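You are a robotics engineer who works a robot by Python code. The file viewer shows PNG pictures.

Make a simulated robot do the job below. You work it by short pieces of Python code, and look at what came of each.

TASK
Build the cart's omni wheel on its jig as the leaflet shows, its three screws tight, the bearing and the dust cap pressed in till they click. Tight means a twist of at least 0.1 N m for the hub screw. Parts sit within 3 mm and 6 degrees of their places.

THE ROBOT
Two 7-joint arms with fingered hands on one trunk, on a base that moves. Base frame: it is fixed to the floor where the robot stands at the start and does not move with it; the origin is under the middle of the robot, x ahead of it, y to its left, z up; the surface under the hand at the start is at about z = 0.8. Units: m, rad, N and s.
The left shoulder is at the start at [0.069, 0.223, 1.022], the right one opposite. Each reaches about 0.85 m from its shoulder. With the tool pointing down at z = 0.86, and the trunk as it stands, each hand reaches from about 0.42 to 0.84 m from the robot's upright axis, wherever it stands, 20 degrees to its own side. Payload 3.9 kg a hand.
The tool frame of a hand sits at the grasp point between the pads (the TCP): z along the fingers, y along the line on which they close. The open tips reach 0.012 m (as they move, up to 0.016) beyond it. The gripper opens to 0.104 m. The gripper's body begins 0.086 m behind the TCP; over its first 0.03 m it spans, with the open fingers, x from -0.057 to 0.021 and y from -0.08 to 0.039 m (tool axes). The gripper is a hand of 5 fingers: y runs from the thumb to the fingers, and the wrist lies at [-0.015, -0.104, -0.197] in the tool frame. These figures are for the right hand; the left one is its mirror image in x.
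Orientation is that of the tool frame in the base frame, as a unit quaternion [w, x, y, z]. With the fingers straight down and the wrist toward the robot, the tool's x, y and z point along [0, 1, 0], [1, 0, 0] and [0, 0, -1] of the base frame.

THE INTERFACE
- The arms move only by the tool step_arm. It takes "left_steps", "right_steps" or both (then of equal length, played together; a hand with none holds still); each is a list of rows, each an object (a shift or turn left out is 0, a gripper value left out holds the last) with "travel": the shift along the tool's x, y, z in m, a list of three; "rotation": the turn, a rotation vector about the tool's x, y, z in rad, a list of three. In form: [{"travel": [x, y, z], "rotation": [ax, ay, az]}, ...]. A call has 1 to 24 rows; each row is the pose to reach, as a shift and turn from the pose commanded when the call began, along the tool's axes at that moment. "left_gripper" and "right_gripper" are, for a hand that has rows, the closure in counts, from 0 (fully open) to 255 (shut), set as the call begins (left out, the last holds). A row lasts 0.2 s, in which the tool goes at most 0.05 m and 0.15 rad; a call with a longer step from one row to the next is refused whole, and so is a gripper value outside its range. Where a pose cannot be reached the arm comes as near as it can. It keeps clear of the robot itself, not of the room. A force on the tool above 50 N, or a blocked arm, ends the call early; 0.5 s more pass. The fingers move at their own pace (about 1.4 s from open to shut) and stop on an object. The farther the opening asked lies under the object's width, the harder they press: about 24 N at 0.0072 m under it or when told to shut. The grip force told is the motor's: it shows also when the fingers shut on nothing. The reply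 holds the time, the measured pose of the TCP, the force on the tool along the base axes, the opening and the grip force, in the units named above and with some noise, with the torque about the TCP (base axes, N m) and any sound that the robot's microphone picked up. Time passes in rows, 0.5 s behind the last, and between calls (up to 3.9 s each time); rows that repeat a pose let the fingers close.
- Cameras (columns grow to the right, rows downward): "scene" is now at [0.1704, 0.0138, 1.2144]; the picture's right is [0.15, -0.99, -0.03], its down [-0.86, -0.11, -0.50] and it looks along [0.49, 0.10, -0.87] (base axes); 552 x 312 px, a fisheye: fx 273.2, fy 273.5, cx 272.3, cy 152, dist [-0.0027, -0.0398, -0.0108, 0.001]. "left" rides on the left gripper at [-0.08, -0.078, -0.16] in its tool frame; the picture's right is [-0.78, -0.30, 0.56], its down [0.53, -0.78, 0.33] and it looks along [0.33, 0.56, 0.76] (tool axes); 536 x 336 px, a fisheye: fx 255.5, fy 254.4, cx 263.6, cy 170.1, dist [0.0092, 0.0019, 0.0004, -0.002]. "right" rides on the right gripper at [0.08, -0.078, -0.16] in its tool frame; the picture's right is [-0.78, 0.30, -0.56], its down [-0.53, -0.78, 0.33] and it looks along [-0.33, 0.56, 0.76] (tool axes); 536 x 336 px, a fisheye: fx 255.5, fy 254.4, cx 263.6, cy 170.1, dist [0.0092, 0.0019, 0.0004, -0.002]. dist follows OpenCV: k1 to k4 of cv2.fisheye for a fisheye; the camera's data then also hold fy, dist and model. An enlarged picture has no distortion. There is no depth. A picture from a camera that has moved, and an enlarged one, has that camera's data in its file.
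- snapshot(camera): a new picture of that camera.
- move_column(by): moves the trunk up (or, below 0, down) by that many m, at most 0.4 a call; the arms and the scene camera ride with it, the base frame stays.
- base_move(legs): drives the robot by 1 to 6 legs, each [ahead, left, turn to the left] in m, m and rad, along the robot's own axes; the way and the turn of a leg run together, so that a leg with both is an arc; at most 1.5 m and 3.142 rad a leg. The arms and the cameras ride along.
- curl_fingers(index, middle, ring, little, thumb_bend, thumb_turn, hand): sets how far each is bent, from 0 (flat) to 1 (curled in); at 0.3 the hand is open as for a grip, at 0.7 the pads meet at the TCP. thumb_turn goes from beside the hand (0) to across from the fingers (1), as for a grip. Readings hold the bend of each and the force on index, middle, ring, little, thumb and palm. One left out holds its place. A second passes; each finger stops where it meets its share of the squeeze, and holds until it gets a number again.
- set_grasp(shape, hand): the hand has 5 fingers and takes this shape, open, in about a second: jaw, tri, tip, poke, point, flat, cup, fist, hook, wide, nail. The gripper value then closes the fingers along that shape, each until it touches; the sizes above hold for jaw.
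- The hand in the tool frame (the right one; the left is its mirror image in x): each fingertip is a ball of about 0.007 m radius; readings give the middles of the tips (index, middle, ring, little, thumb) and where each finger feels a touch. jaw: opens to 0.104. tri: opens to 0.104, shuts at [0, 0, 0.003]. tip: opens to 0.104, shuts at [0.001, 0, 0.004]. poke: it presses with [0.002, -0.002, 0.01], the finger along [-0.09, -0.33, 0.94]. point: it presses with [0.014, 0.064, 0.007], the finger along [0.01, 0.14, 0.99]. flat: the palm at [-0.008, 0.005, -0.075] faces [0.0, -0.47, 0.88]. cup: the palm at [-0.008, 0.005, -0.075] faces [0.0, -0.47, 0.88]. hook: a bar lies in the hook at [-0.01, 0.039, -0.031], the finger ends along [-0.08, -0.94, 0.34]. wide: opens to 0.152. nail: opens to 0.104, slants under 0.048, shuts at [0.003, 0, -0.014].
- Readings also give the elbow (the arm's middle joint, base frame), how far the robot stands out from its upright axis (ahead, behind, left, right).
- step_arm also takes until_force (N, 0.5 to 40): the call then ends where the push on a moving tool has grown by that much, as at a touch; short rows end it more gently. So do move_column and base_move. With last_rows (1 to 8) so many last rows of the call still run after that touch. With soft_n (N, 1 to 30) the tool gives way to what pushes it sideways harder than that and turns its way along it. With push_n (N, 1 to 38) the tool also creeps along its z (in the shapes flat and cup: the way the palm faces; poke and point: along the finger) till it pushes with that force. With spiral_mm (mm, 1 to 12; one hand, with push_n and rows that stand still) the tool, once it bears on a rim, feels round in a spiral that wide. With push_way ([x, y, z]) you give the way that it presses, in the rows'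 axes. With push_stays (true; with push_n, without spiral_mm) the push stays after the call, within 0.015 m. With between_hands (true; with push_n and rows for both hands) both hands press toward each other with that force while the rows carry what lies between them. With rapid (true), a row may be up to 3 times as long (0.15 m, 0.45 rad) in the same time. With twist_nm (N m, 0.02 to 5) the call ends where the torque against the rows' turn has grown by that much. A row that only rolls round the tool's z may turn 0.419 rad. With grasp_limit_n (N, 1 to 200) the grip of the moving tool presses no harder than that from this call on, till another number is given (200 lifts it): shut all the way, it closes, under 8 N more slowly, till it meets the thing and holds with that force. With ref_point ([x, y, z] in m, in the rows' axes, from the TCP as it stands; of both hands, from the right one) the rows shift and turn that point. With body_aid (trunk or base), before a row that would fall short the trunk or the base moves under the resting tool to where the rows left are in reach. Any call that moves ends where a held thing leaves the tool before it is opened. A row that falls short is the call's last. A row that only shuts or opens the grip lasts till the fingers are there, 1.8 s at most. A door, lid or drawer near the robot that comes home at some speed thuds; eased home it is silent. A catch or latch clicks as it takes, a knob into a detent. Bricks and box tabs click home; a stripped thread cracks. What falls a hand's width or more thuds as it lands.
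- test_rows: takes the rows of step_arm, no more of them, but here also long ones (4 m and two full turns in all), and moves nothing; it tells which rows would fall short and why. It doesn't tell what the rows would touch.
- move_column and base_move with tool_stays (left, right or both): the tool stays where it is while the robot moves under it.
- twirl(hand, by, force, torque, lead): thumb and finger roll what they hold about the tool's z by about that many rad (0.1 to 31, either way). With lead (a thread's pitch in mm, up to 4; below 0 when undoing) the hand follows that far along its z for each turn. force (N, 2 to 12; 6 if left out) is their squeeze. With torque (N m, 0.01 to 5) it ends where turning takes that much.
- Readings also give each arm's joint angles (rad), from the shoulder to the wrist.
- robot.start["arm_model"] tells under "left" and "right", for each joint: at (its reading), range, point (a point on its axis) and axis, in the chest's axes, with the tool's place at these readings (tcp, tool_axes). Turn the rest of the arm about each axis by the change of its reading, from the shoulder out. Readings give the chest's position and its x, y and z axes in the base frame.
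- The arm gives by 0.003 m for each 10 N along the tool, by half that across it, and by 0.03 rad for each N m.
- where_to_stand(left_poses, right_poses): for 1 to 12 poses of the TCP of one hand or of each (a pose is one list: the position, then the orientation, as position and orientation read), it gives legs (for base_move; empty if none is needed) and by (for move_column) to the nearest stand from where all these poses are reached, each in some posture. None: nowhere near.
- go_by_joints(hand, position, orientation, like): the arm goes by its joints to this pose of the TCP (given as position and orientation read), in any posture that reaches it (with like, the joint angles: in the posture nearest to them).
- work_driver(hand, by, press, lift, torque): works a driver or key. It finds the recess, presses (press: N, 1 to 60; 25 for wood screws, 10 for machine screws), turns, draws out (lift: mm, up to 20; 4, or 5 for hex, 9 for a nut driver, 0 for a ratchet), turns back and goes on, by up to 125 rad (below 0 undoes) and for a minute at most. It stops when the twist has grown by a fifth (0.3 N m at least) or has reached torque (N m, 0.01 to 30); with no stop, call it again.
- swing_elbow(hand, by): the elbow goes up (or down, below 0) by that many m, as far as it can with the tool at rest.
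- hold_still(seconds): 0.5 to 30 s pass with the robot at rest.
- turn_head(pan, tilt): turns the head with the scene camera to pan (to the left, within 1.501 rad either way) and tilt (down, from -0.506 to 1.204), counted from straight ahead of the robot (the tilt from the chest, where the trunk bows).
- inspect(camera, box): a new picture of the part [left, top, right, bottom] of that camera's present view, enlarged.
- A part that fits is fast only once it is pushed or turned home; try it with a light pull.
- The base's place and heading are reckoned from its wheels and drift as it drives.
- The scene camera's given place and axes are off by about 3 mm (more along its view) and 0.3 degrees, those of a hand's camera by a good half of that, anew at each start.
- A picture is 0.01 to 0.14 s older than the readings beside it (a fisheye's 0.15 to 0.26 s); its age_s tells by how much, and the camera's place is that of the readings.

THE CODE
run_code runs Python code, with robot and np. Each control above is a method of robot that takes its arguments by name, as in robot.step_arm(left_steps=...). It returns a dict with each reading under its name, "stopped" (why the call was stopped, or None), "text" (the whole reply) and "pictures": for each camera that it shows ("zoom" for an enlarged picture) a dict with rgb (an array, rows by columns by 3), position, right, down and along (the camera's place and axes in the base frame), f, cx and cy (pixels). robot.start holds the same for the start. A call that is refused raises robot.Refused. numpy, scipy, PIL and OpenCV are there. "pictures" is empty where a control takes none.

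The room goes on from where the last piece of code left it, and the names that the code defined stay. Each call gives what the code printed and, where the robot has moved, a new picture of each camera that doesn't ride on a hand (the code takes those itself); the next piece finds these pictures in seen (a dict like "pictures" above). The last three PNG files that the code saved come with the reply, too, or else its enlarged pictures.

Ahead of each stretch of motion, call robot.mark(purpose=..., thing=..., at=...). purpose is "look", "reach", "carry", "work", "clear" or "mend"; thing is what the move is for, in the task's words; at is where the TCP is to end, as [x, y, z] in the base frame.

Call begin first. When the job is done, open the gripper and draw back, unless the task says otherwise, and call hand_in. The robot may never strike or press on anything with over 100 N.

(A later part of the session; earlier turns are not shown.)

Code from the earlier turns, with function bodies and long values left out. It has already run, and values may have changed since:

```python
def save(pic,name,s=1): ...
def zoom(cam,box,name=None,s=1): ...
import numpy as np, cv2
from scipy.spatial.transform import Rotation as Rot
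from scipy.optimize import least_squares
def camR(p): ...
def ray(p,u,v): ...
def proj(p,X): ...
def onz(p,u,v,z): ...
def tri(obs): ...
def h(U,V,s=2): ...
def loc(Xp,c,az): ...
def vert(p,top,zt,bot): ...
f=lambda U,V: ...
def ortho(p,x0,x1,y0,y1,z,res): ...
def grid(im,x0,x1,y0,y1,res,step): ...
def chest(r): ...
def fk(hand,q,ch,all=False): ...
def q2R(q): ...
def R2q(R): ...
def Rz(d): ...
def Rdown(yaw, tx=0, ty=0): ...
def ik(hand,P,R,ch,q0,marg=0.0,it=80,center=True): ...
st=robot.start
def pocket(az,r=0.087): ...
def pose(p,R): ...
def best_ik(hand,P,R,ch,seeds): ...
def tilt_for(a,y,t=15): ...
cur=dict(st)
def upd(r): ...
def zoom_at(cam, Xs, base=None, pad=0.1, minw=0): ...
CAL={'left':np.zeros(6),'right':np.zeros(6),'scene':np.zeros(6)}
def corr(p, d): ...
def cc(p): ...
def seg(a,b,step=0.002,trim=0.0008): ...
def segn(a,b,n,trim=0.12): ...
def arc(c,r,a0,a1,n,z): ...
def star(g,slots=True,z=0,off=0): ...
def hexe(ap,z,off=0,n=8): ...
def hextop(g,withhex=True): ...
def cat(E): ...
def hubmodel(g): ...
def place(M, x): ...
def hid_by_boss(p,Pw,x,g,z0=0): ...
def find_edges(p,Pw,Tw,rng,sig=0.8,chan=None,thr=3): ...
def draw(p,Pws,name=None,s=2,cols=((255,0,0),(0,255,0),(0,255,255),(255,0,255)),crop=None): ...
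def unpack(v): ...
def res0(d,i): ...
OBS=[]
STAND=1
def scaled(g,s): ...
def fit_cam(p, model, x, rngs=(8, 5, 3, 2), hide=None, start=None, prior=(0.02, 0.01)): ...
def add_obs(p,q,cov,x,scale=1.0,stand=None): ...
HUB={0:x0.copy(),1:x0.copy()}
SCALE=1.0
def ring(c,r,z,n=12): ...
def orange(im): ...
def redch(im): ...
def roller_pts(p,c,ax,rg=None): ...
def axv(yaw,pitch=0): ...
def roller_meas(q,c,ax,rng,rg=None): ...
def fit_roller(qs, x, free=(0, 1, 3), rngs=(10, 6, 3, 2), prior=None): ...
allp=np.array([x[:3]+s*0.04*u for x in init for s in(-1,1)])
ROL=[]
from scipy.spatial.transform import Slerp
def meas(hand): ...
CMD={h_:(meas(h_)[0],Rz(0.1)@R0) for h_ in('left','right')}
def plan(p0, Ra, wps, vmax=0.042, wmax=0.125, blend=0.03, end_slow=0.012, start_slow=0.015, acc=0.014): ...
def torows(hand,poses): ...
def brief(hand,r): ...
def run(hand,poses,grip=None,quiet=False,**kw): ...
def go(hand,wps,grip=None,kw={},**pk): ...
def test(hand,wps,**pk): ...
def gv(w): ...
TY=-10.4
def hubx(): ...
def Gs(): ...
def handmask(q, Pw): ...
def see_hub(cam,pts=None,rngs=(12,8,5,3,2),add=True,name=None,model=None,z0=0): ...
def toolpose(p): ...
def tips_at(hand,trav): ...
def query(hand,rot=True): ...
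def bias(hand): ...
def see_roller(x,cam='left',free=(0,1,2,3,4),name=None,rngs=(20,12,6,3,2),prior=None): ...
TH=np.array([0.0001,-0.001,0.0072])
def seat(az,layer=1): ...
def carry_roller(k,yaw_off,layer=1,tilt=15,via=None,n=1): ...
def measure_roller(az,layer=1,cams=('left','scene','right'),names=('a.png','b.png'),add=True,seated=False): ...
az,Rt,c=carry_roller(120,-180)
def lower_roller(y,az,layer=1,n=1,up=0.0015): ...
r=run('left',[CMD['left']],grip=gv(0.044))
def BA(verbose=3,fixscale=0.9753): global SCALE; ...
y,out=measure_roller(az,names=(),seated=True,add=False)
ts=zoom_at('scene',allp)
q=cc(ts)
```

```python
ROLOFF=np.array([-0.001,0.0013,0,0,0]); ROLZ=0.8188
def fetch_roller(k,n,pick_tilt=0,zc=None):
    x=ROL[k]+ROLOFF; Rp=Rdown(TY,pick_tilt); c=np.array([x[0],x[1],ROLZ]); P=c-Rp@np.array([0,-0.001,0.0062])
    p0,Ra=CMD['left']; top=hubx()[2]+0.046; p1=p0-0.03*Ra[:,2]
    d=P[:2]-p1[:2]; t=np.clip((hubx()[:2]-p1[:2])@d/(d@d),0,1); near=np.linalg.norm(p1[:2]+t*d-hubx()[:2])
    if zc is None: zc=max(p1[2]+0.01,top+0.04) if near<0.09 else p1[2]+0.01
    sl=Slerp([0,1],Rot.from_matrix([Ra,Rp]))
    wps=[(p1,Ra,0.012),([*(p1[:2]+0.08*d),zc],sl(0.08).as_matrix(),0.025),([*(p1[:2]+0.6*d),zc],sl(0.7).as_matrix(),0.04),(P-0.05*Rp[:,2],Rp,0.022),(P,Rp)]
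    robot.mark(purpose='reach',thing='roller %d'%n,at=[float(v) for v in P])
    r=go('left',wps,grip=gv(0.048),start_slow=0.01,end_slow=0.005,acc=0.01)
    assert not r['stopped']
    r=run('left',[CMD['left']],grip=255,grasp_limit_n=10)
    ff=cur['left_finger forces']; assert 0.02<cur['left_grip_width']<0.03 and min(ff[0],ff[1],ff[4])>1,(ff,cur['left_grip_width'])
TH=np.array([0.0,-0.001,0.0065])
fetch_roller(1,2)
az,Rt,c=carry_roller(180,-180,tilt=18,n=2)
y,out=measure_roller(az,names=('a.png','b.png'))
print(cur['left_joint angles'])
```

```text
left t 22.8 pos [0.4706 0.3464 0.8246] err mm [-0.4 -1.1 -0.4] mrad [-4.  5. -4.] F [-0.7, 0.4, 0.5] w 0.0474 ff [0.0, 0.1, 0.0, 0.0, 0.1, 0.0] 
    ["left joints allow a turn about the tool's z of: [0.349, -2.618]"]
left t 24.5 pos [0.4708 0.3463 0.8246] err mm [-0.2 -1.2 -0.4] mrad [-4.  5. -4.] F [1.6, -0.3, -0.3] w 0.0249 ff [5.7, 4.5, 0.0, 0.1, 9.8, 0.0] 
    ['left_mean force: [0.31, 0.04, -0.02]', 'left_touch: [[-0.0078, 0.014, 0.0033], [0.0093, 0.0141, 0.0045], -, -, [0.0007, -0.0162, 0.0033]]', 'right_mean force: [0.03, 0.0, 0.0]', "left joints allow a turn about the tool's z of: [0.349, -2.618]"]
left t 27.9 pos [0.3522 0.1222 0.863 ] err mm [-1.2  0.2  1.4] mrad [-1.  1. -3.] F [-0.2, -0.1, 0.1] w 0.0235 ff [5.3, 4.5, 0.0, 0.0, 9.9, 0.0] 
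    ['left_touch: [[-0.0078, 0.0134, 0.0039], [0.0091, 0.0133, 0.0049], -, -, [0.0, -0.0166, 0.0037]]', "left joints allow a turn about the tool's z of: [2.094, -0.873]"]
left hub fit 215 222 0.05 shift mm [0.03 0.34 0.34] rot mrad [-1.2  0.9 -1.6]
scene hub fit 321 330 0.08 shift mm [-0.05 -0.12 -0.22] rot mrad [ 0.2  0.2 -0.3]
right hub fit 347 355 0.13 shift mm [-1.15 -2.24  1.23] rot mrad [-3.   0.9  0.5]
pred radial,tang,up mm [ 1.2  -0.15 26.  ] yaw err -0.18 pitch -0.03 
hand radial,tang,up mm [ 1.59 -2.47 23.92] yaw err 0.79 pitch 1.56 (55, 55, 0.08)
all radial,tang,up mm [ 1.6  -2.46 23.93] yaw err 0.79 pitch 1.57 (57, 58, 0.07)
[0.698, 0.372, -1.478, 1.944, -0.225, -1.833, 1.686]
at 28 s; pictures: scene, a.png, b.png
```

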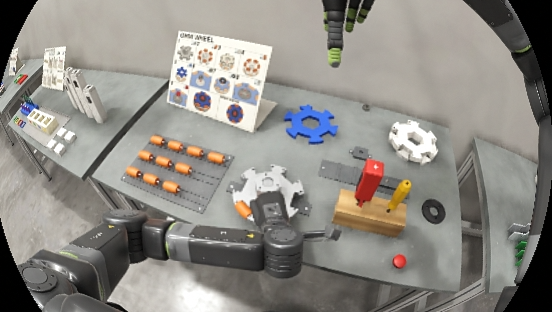

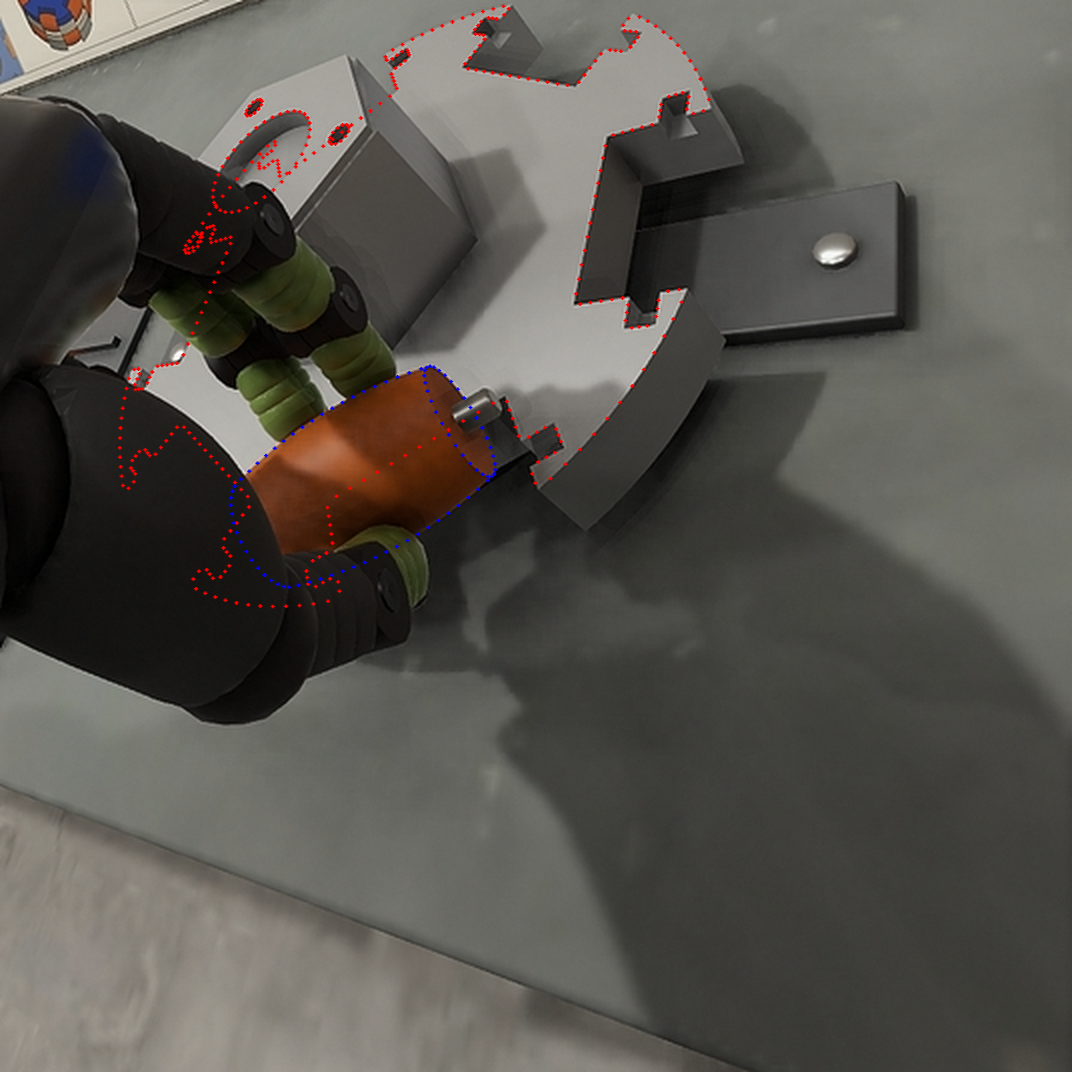

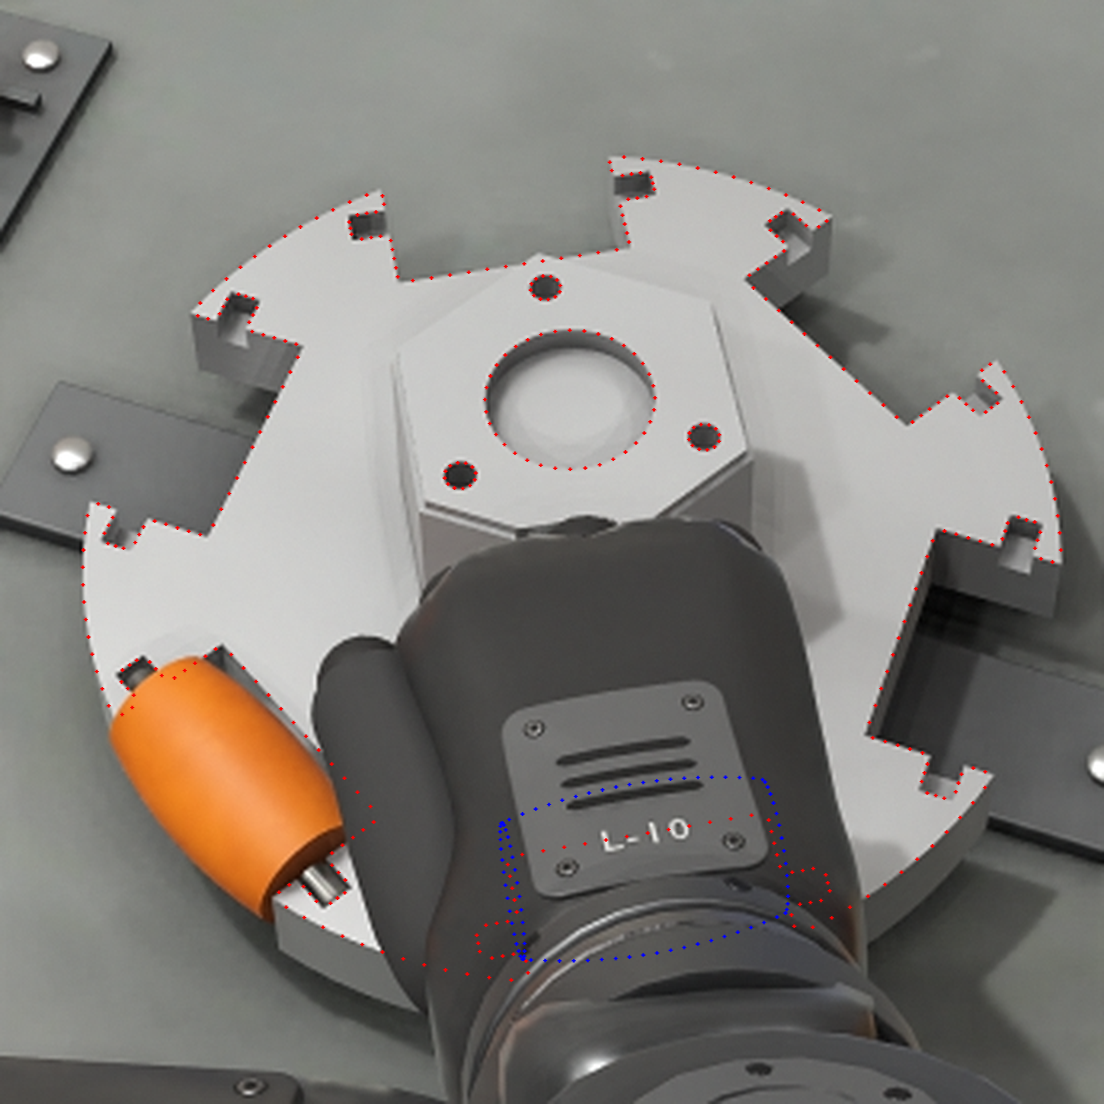

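```python
RG=dict(rm=0.01495,re=0.01206,hl=0.02393,pr=0.0029,pl=0.0315)
def seat(az,layer=1):
    x=hubx(); a=np.radians(az); r=0.085
    return np.array([x[0]+r*np.cos(a),x[1]+r*np.sin(a),x[2]-0.004+(0 if layer==1 else DZ2)])
def rel(y,az,layer=1):
    d=y[:3]-seat(az,layer); return np.array([d@axv(az),d@axv(az+90),d[2]])*1000
def set_roller(y,az,n,layer=1,names=('a.png','b.png')):
    r=lower_roller(y,az,layer,n,up=0.0015)
    if r['stopped']: CMD['left']=query('left')
    y,out=measure_roller(az,layer,names=names,cams=('left','scene'),add=False); e=rel(y,az,layer)
    if e[2]<5.5 and abs(e[0])<1.8 and abs(e[1])<1.6:
        robot.mark(purpose='clear',thing='roller %d'%n,at=[float(v) for v in CMD['left'][0]])
        run('left',[CMD['left']],grip=gv(0.044),quiet=True)
        y,out=measure_roller(az,layer,names=names,cams=('left','scene'),seated=True); e=rel(y,az,layer)
        ok=abs(e[2])<1.3 and abs(y[4])<1.2; print('SEATED' if ok else 'NOT SEATED?'); return ok,y
    print('NOT DOWN'); return False,y
y,out=measure_roller(az,names=(),add=False)
ok,y=set_roller(y,az,2)
```

```text
left hub fit 215 222 0.05 shift mm [0.03 0.34 0.34] rot mrad [-1.2  0.9 -1.6]
scene hub fit 321 329 0.08 shift mm [-0.05 -0.12 -0.22] rot mrad [ 0.2  0.3 -0.2]
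right hub fit 347 356 0.14 shift mm [-1.02 -2.09  0.71] rot mrad [-2.8  0.8  0.5]
pred radial,tang,up mm [ 1.2  -0.15 26.6 ] yaw err -0.18 pitch -0.03 
hand radial,tang,up mm [ 1.98 -2.22 24.94] yaw err 0.77 pitch 1.56 (55, 55, 0.1)
all radial,tang,up mm [ 1.94 -2.24 24.9 ] yaw err 0.76 pitch 1.57 (56, 58, 0.08)
left t 29.9 pos [0.3549 0.1207 0.8402] err mm [0. 0. 0.] mrad [ 2. -2.  0.] F [-0.6, -0.7, 0.9] w 0.024 ff [5.9, 5.7, 0.1, 0.1, 10.1, 0.0] STOP:stopped in row 6 (left hand): the force on the tool changed by as much as was asked; the commanded pose now lies on the row's line, as far along as the tool got
    ['left_touch: [[-0.009, 0.0131, 0.004], [0.0092, 0.0125, 0.0056], -, -, [0.0007, -0.0157, 0.0045]]', "left joints allow a turn about the tool's z of: [2.094, -0.873]", "stopped in row 6 (left hand): the force on the tool changed by as much as was asked; the commanded pose now lies on the row's line, as far along as the tool got"]
left hub fit 214 223 0.05 shift mm [0.17 0.58 0.19] rot mrad [-1.7  0.  -0.4]
scene hub fit 330 330 0.08 shift mm [-0.12 -0.16 -0.16] rot mrad [ 0.2  0.1 -0.3]
pred radial,tang,up mm [-0.68  2.4   4.  ] yaw err -0.73 pitch -1.48 
hand radial,tang,up mm [-0.23  0.8   3.43] yaw err 0.11 pitch -0.82 (41, 42, 0.08)
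all radial,tang,up mm [-0.21  0.81  3.46] yaw err 0.12 pitch -0.83 (41, 43, 0.08)
left hub fit 207 224 0.06 shift mm [0.18 0.58 0.25] rot mrad [-1.6 -0.  -0.4]
scene hub fit 329 329 0.08 shift mm [ 0.01 -0.11 -0.25] rot mrad [ 0.2  0.3 -0.2]
pred radial,tang,up mm [0. 0. 0.] yaw err 0.0 pitch 0.0 
hand radial,tang,up mm [-0.75  0.65 -0.08] yaw err 0.23 pitch -0.37 (54, 56, 0.1)
all radial,tang,up mm [-0.76  0.63 -0.09] yaw err 0.26 pitch -0.39 (54, 60, 0.11)
SEATED
at 32 s; pictures: scene, a.png, b.png
```

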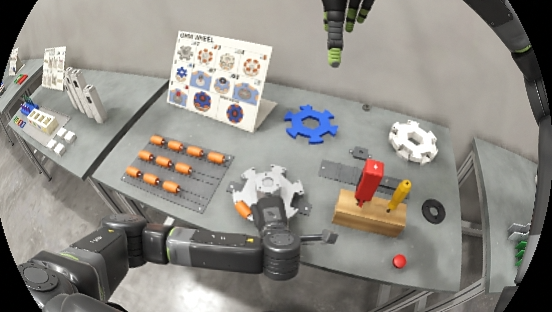

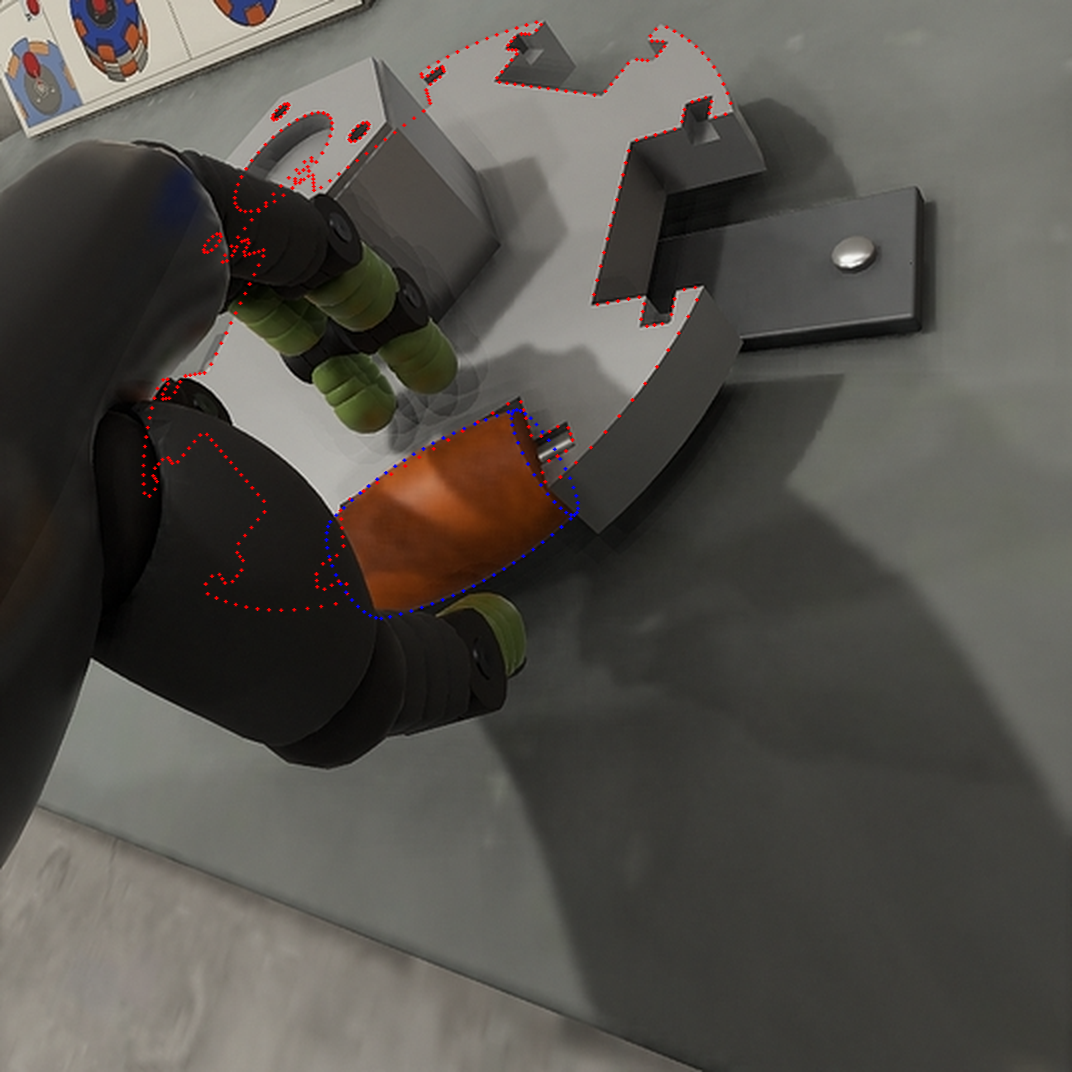

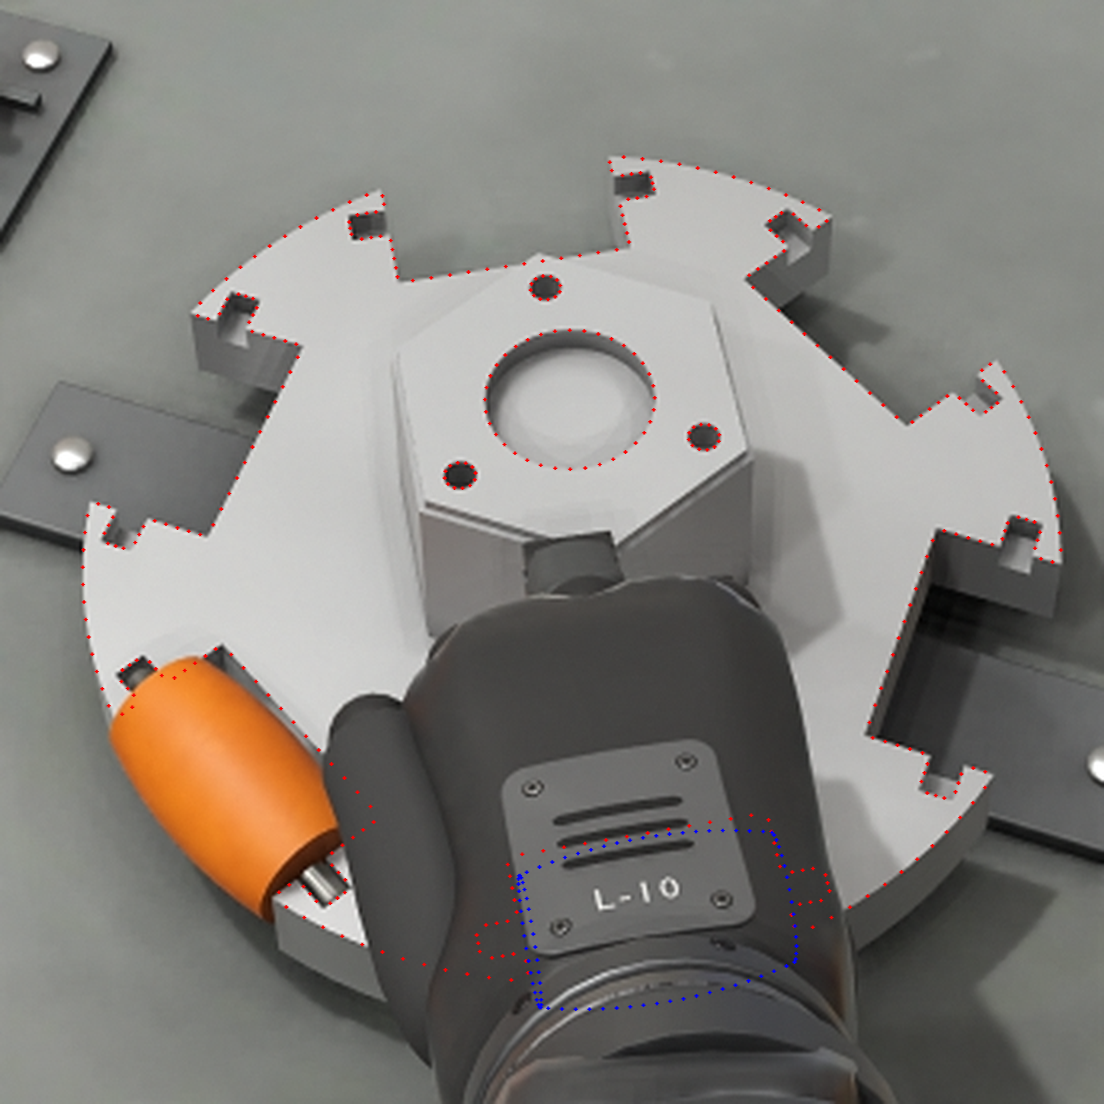

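```python
def check(hand,poses):
    n=len(poses); ps=poses if n<=24 else [poses[int(round(i))] for i in np.linspace(0,n-1,24)]
    r=robot.test_rows(**{hand+'_steps':torows(hand,ps)})
    if 'every row is in reach' not in r['text']: raise RuntimeError(r['text'])
def go(hand,wps,grip=None,kw={},chk=True,**pk):
    ps=plan(*CMD[hand],wps,**pk)
    if chk: check(hand,ps)
    return run(hand,ps,grip,**kw)
def brief(hand,r):
    p,R=meas(hand); e=(p-CMD[hand][0])*1000; er=Rot.from_matrix(R@CMD[hand][1].T).as_rotvec()*1000
    print(hand,'t',cur['clock'],'pos',p,'err',np.round(e,1),np.round(er,0),'F',cur[hand+'_ft_force'],'w',cur[hand+'_grip_width'],'ff',cur[hand+'_finger forces'],'STOP:'+str(r['stopped'])[:150] if r['stopped'] else '')
    ex=[l for l in r['text'].split('\n') if l.split(':')[0] not in st and l.strip() and not any(s in l for s in('_touch','mean force','joints allow','stopped in row'))]
    if ex: print('   ',ex)
def do_roller(k,n,pk,off,layer=1,tilt=18,pick_tilt=0):
    fetch_roller(k,n,pick_tilt)
    az,Rt,c=carry_roller(pk,off,layer,tilt=tilt,n=n)
    y,out=measure_roller(az,layer,names=('a.png',),cams=('left','scene'))
    e=rel(y,az,layer); assert abs(e[0])<6 and abs(e[1])<6 and 19<e[2]<31,e
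    ok,y=set_roller(y,az,n,layer,names=('b.png','c.png')); print(cur['left_joint angles'])
    return ok,y,az
ok,y,az=do_roller(2,3,-120,0)
```

```text
left t 35.6 pos [0.5465 0.3325 0.8242] err [ 1.6 -1.7 -0.8] [-4. -1. -1.] F [0.8, 0.3, -1.2] w 0.0472 ff [0.1, 0.1, 0.0, 0.0, 0.1, 0.1] 
left t 37.1 pos [0.5467 0.3322 0.8243] err [ 1.8 -2.  -0.7] [-4. -1. -1.] F [-0.4, 0.2, -0.5] w 0.024 ff [2.8, 3.3, 0.1, 0.0, 6.3, 0.0] 
left t 41.8 pos [0.4171 0.0637 0.8604] err [-1.6 -0.7  0.1] [0. 2. 2.] F [0.6, -0.1, 0.1] w 0.0223 ff [5.2, 4.6, 0.1, 0.0, 9.6, 0.0] 
left hub fit 216 218 0.09 shift mm [ 0.36 -1.04 -0.16] rot mrad [0.4 1.8 0.6]
scene hub fit 282 288 0.09 shift mm [ 0.42  0.07 -0.82] rot mrad [ 0.4  0.5 -0.2]
pred radial,tang,up mm [ 0.03 -2.05 25.22] yaw err 0.09 pitch -0.11 
hand radial,tang,up mm [-1.06 -0.81 24.5 ] yaw err 1.18 pitch -0.18 (52, 53, 0.09)
all radial,tang,up mm [-1.1  -0.9  24.87] yaw err 1.22 pitch -0.11 (113, 119, 0.21)
left t 43.9 pos [0.4196 0.0628 0.8357] err [0. 0. 0.] [-1.  6. -1.] F [-0.8, -0.4, -0.1] w 0.0228 ff [5.0, 4.6, 0.0, 0.0, 10.3, 0.1] STOP:stopped in row 6 (left hand): the force on the tool changed by as much as was asked; the commanded pose now lies on the row's line, as far along as th
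left hub fit 207 211 0.09 shift mm [1.66 0.58 0.66] rot mrad [ 0.5 -1.1  0.3]
scene hub fit 274 286 0.1 shift mm [ 0.55  0.16 -0.91] rot mrad [ 0.3  0.2 -0.1]
pred radial,tang,up mm [ 2.31 -0.3  -0.25] yaw err -1.29 pitch -0.2 
hand radial,tang,up mm [-0.07  1.18  2.07] yaw err 0.12 pitch 0.12 (43, 45, 0.11)
all radial,tang,up mm [-0.11  1.15  2.29] yaw err 0.15 pitch 0.21 (96, 102, 0.19)
left hub fit 205 206 0.08 shift mm [ 0.8  -1.22 -0.24] rot mrad [ 0.1  1.4 -0.4]
scene hub fit 283 290 0.09 shift mm [ 0.57  0.04 -0.73] rot mrad [ 0.2  0.  -0.1]
pred radial,tang,up mm [0. 0. 0.] yaw err 0.0 pitch 0.0 
hand radial,tang,up mm [-0.49  0.97 -0.  ] yaw err 0.01 pitch 0.12 (60, 63, 0.11)
all radial,tang,up mm [-0.48  1.02  0.03] yaw err 0.02 pitch 0.28 (125, 134, 0.2)
SEATED
[1.138, 0.206, -1.485, 1.154, 1.438, -1.171, -0.881]
at 46 s; pictures: scene, a.png, b.png, c.png
```

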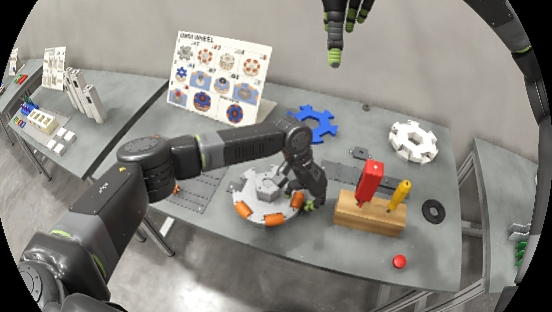

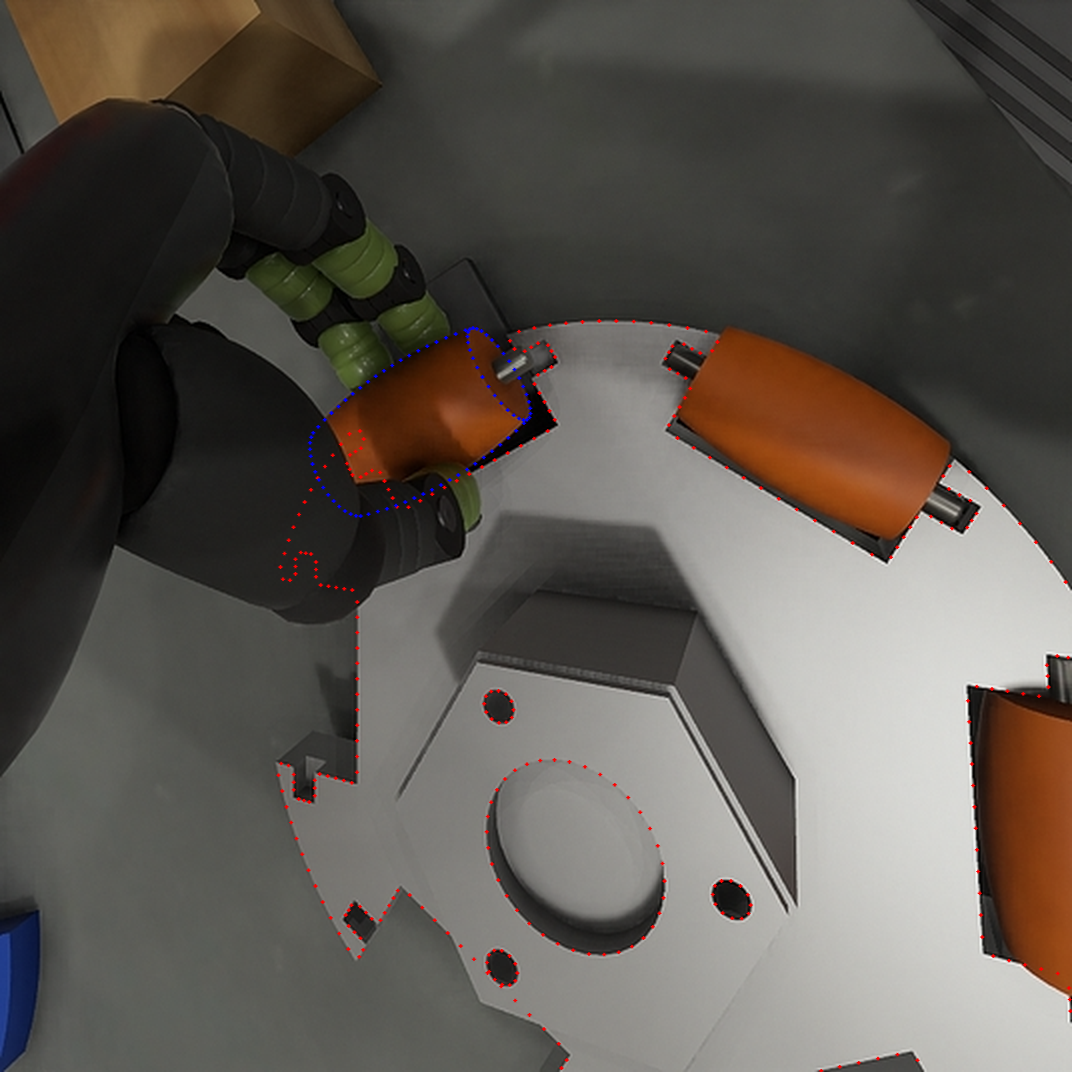

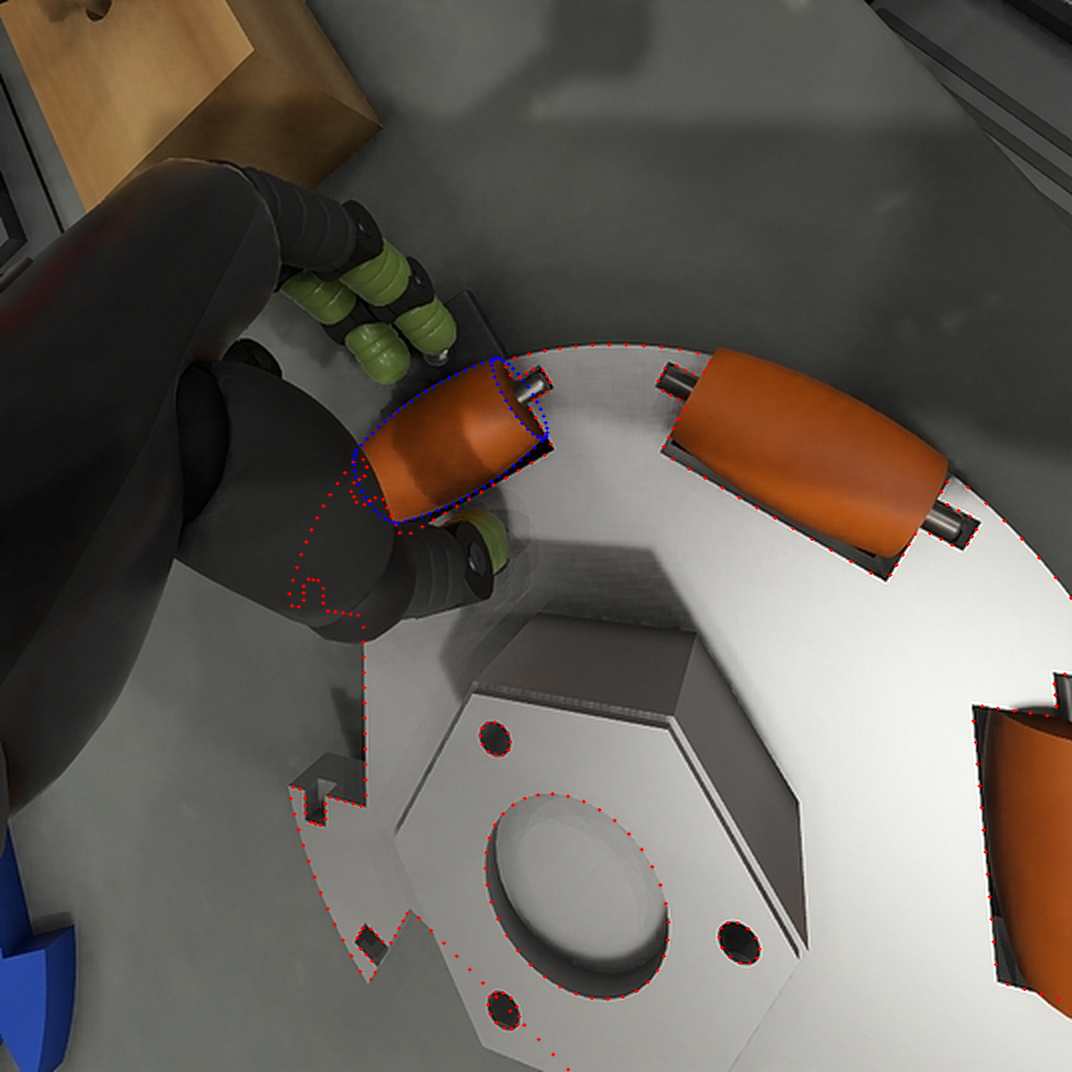

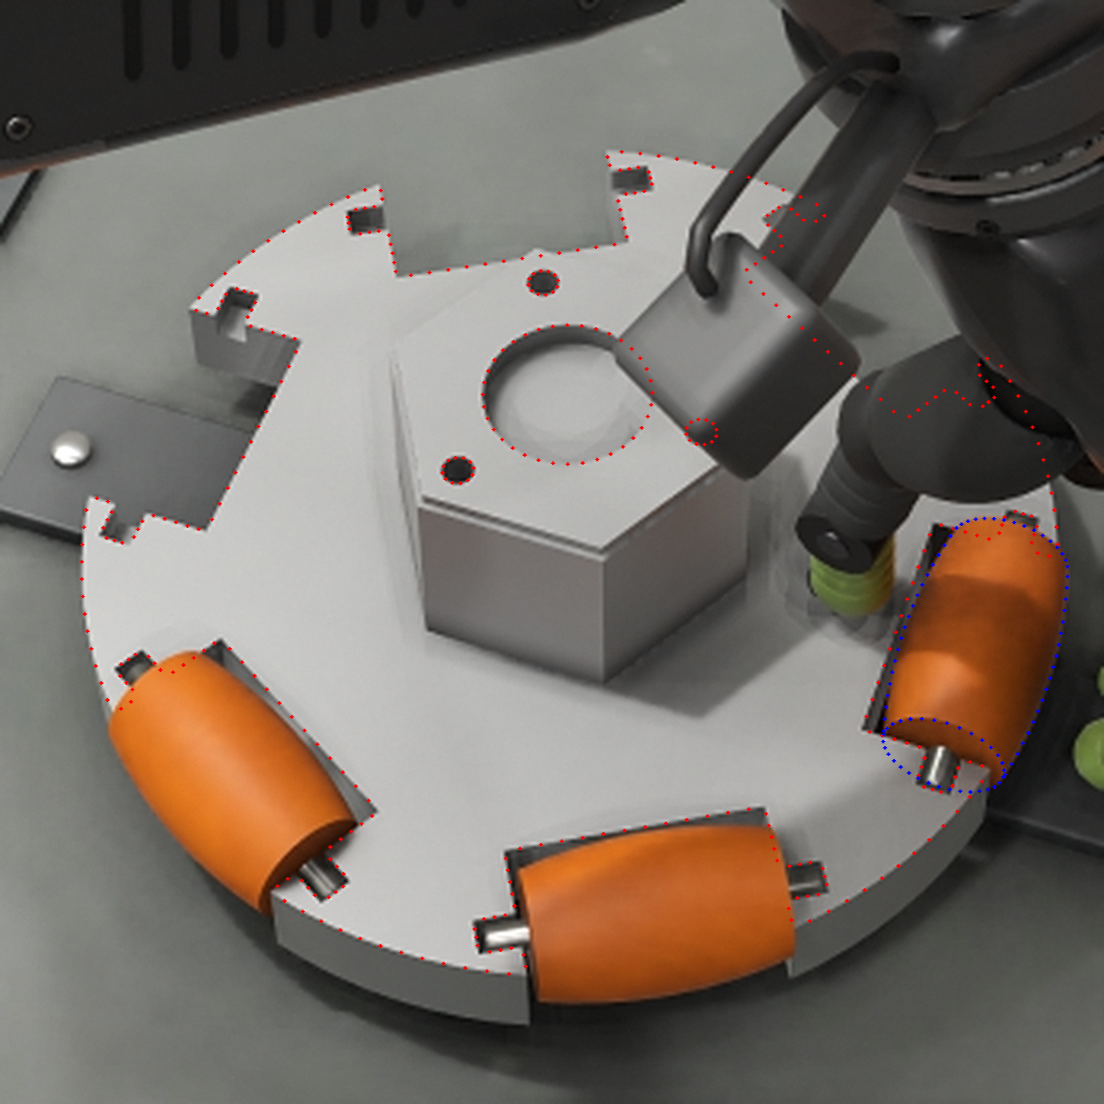

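```python
def lower_roller(y,az,layer=1,n=1,up=0.0015):
    c=seat(az,layer); p0,Ra=CMD['left']; d=c-y[:3]+0.6*bias('left'); dyaw=-((y[3]-az)%180-90)
    ax=axv(*y[3:]); dR=Rz(dyaw)@Rot.from_rotvec(np.cross(ax,[ax[0],ax[1],0])).as_matrix(); Rn=dR@Ra
    end=p0+d+[0,0,up]+Ra@TH-Rn@TH
    hs_=[0.019,0.014,0.009,0.005,0.002,0]
    robot.mark(purpose='carry',thing='roller %d'%n,at=[float(v) for v in end])
    return run('left',[(end+[0,0,h_],Rn) for h_ in hs_ if h_<(p0-end)[2]-0.002],until_force=3)
ok,y,az=do_roller(3,4,-60,0)
```

```text
left t 50.5 pos [0.4137 0.4399 0.8236] err [ 2.2  0.4 -1.4] [-1.  4. -5.] F [-0.1, 0.7, 0.0] w 0.0469 ff [0.1, 0.1, 0.0, 0.0, 0.1, 0.1] 
left t 52.2 pos [0.4134 0.4401 0.8234] err [ 1.9  0.6 -1.6] [-1.  4. -5.] F [0.2, 0.9, -0.1] w 0.0241 ff [4.5, 4.8, 0.0, 0.0, 9.5, 0.0] 
left t 56.5 pos [0.4995 0.095  0.8582] err [-2.   0.9 -2.1] [ 2.  1. -0.] F [0.1, -0.3, -0.7] w 0.0226 ff [4.5, 5.0, 0.0, 0.0, 9.6, 0.0] 
left hub fit 197 201 0.09 shift mm [-0.06  0.39 -0.79] rot mrad [-0.3  1.7  1. ]
scene hub fit 331 336 0.09 shift mm [ 0.51  0.11 -0.9 ] rot mrad [ 0.4  0.2 -0.1]
pred radial,tang,up mm [-1.84 -0.94 23.75] yaw err -0.0 pitch 0.02 
hand radial,tang,up mm [-2.06 -3.24 24.13] yaw err 0.35 pitch 0.44 (53, 57, 0.05)
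all radial,tang,up mm [-2.13 -3.36 24.62] yaw err 0.43 pitch 0.52 (103, 115, 0.22)
left t 58.0 pos [0.5033 0.0969 0.8472] err [0. 0. 0.] [ 2.  3. -2.] F [-0.2, -0.5, 0.4] w 0.0232 ff [4.2, 5.4, 0.1, 0.0, 10.1, 0.1] STOP:stopped in row 5 (left hand): the force on the tool changed by as much as was asked; the commanded pose now lies on the row's line, as far along as th
left hub fit 195 197 0.07 shift mm [-0.21 -0.08  0.11] rot mrad [-1.9  0.9 -0.1]
scene hub fit 324 331 0.1 shift mm [ 0.41  0.12 -0.84] rot mrad [ 0.2  0.1 -0.3]
pred radial,tang,up mm [-0.34  3.5  11.72] yaw err -0.54 pitch -0.53 
hand radial,tang,up mm [-0.97  1.53 13.05] yaw err -1.79 pitch 4.8 (51, 53, 0.08)
all radial,tang,up mm [-1.06  1.36 13.73] yaw err -1.7 pitch 4.91 (94, 110, 0.2)
NOT DOWN
[1.134, 0.194, -1.358, 0.976, 1.138, -1.096, 0.058]
at 58 s; pictures: scene, a.png, b.png, c.png
```

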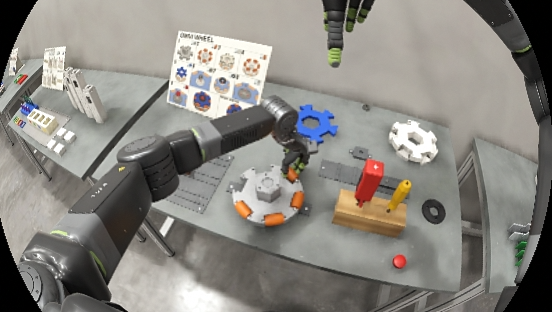

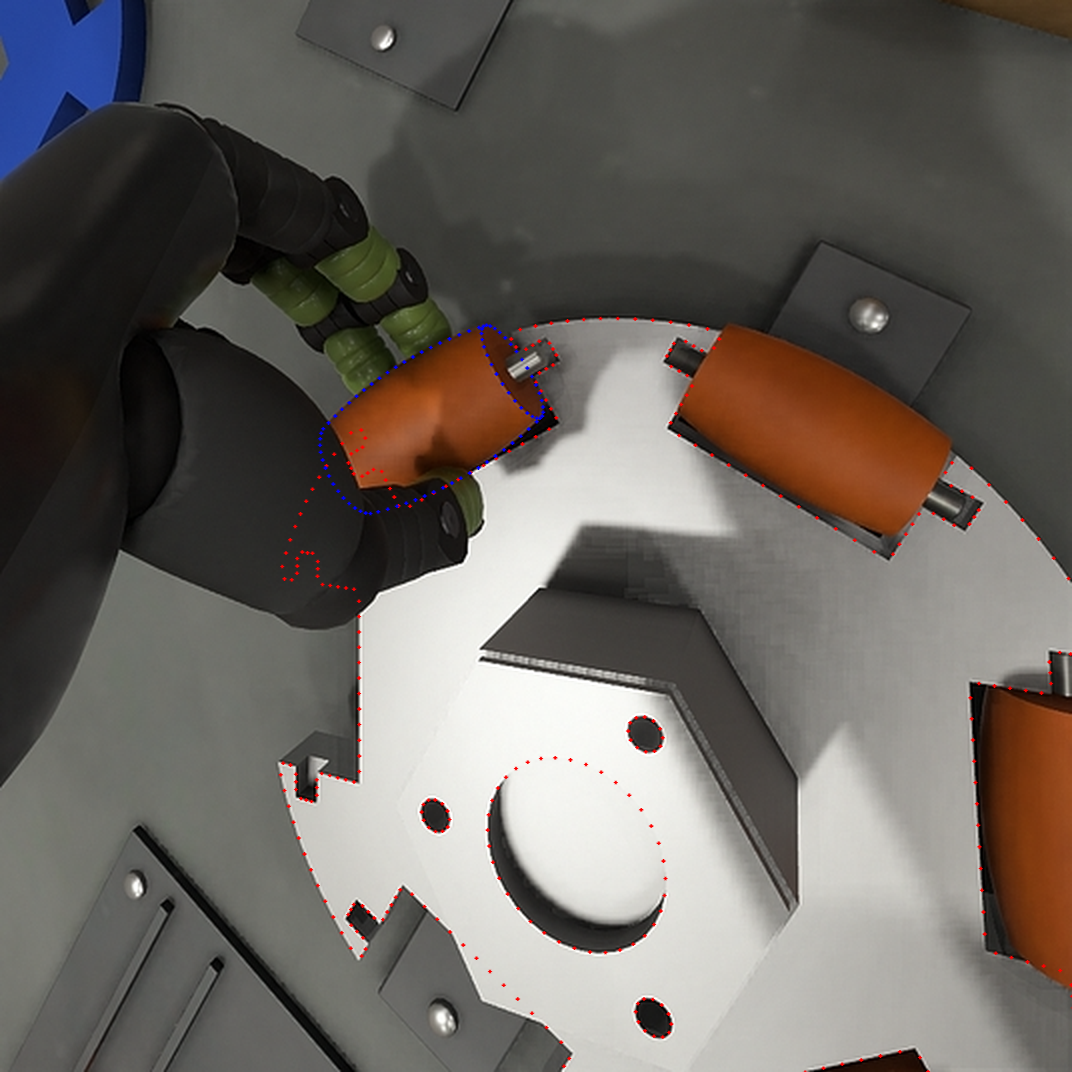

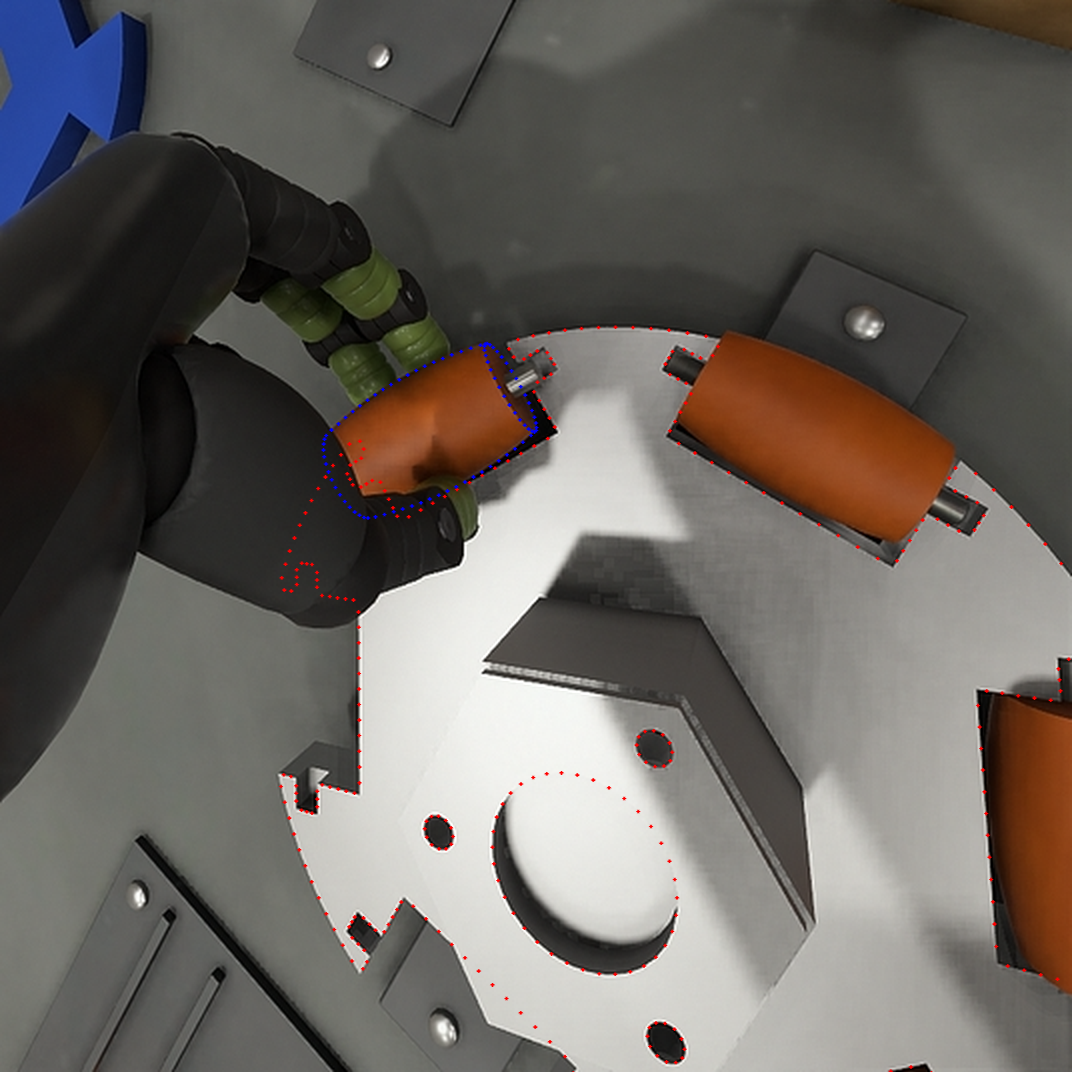

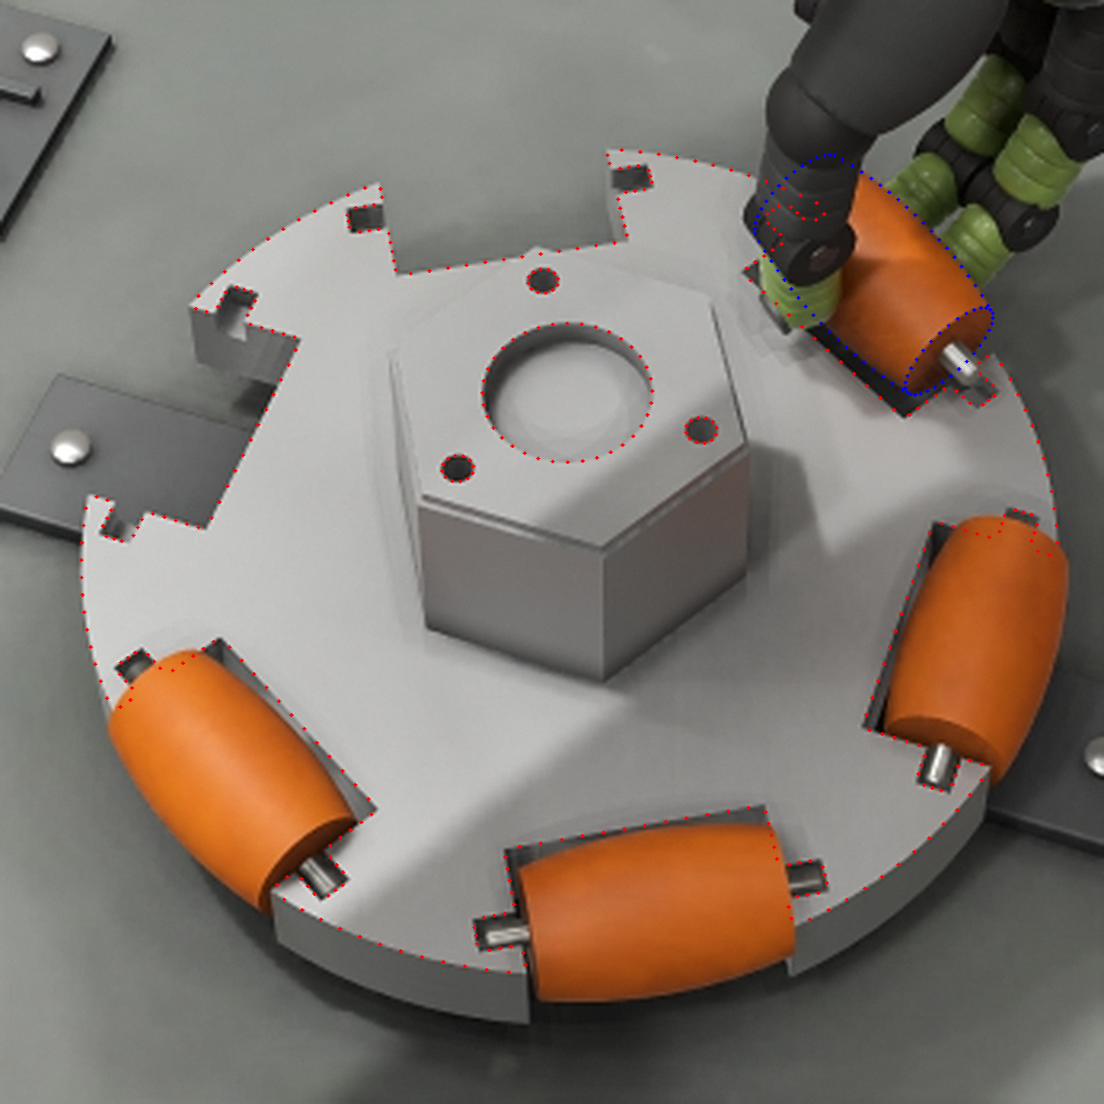

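```python
def roller_target(y,az,layer,up):
    c=seat(az,layer); p0,Ra=CMD['left']; d=c-y[:3]; dyaw=-((y[3]-az)%180-90)
    ax=axv(*y[3:]); dR=Rz(dyaw)@Rot.from_rotvec(np.cross(ax,[ax[0],ax[1],0])).as_matrix(); Rn=dR@Ra
    return p0+d+[0,0,up]+Ra@TH-Rn@TH,Rn
def lower_roller(y,az,layer=1,n=1,up=0.002):
    end,Rn=roller_target(y,az,layer,up); p0=CMD['left'][0]
    robot.mark(purpose='carry',thing='roller %d'%n,at=[float(v) for v in end])
    return run('left',[(end+[0,0,h_],Rn) for h_ in [0.019,0.0145,0.01,0.0055,0.002,0] if h_<(p0-end)[2]-0.001],until_force=2.5)
robot.mark(purpose='mend',thing='roller 4',at=[float(v) for v in CMD['left'][0]+[0,0,0.005]])
end,Rn=roller_target(y,az,1,0.019)
r=go('left',[(end,Rn)],start_slow=0.01,end_slow=0.01,acc=0.0)
y,out=measure_roller(az,names=('a.png',),cams=('left','scene'))
```

```text
left t 59.0 pos [0.5048 0.0952 0.8513] err [ 0.8  0.3 -0.7] [ 3. -2. -2.] F [1.0, 0.5, -1.1] w 0.0233 ff [4.1, 5.7, 0.0, 0.1, 9.8, 0.0] 
left hub fit 214 216 0.08 shift mm [-0.25 -1.    0.63] rot mrad [-13.8  12.4   6.7]
scene hub fit 324 331 0.09 shift mm [ 0.45  0.02 -0.83] rot mrad [ 0.4  0.2 -0.2]
pred radial,tang,up mm [ 1.37  2.55 15.46] yaw err 1.14 pitch -5.19 
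hand radial,tang,up mm [-0.17  1.9  16.59] yaw err -0.8 pitch -1.18 (52, 55, 0.09)
all radial,tang,up mm [-0.32  1.65 17.81] yaw err -0.56 pitch -1.06 (94, 112, 0.22)
at 59 s; pictures: scene, a.png
```

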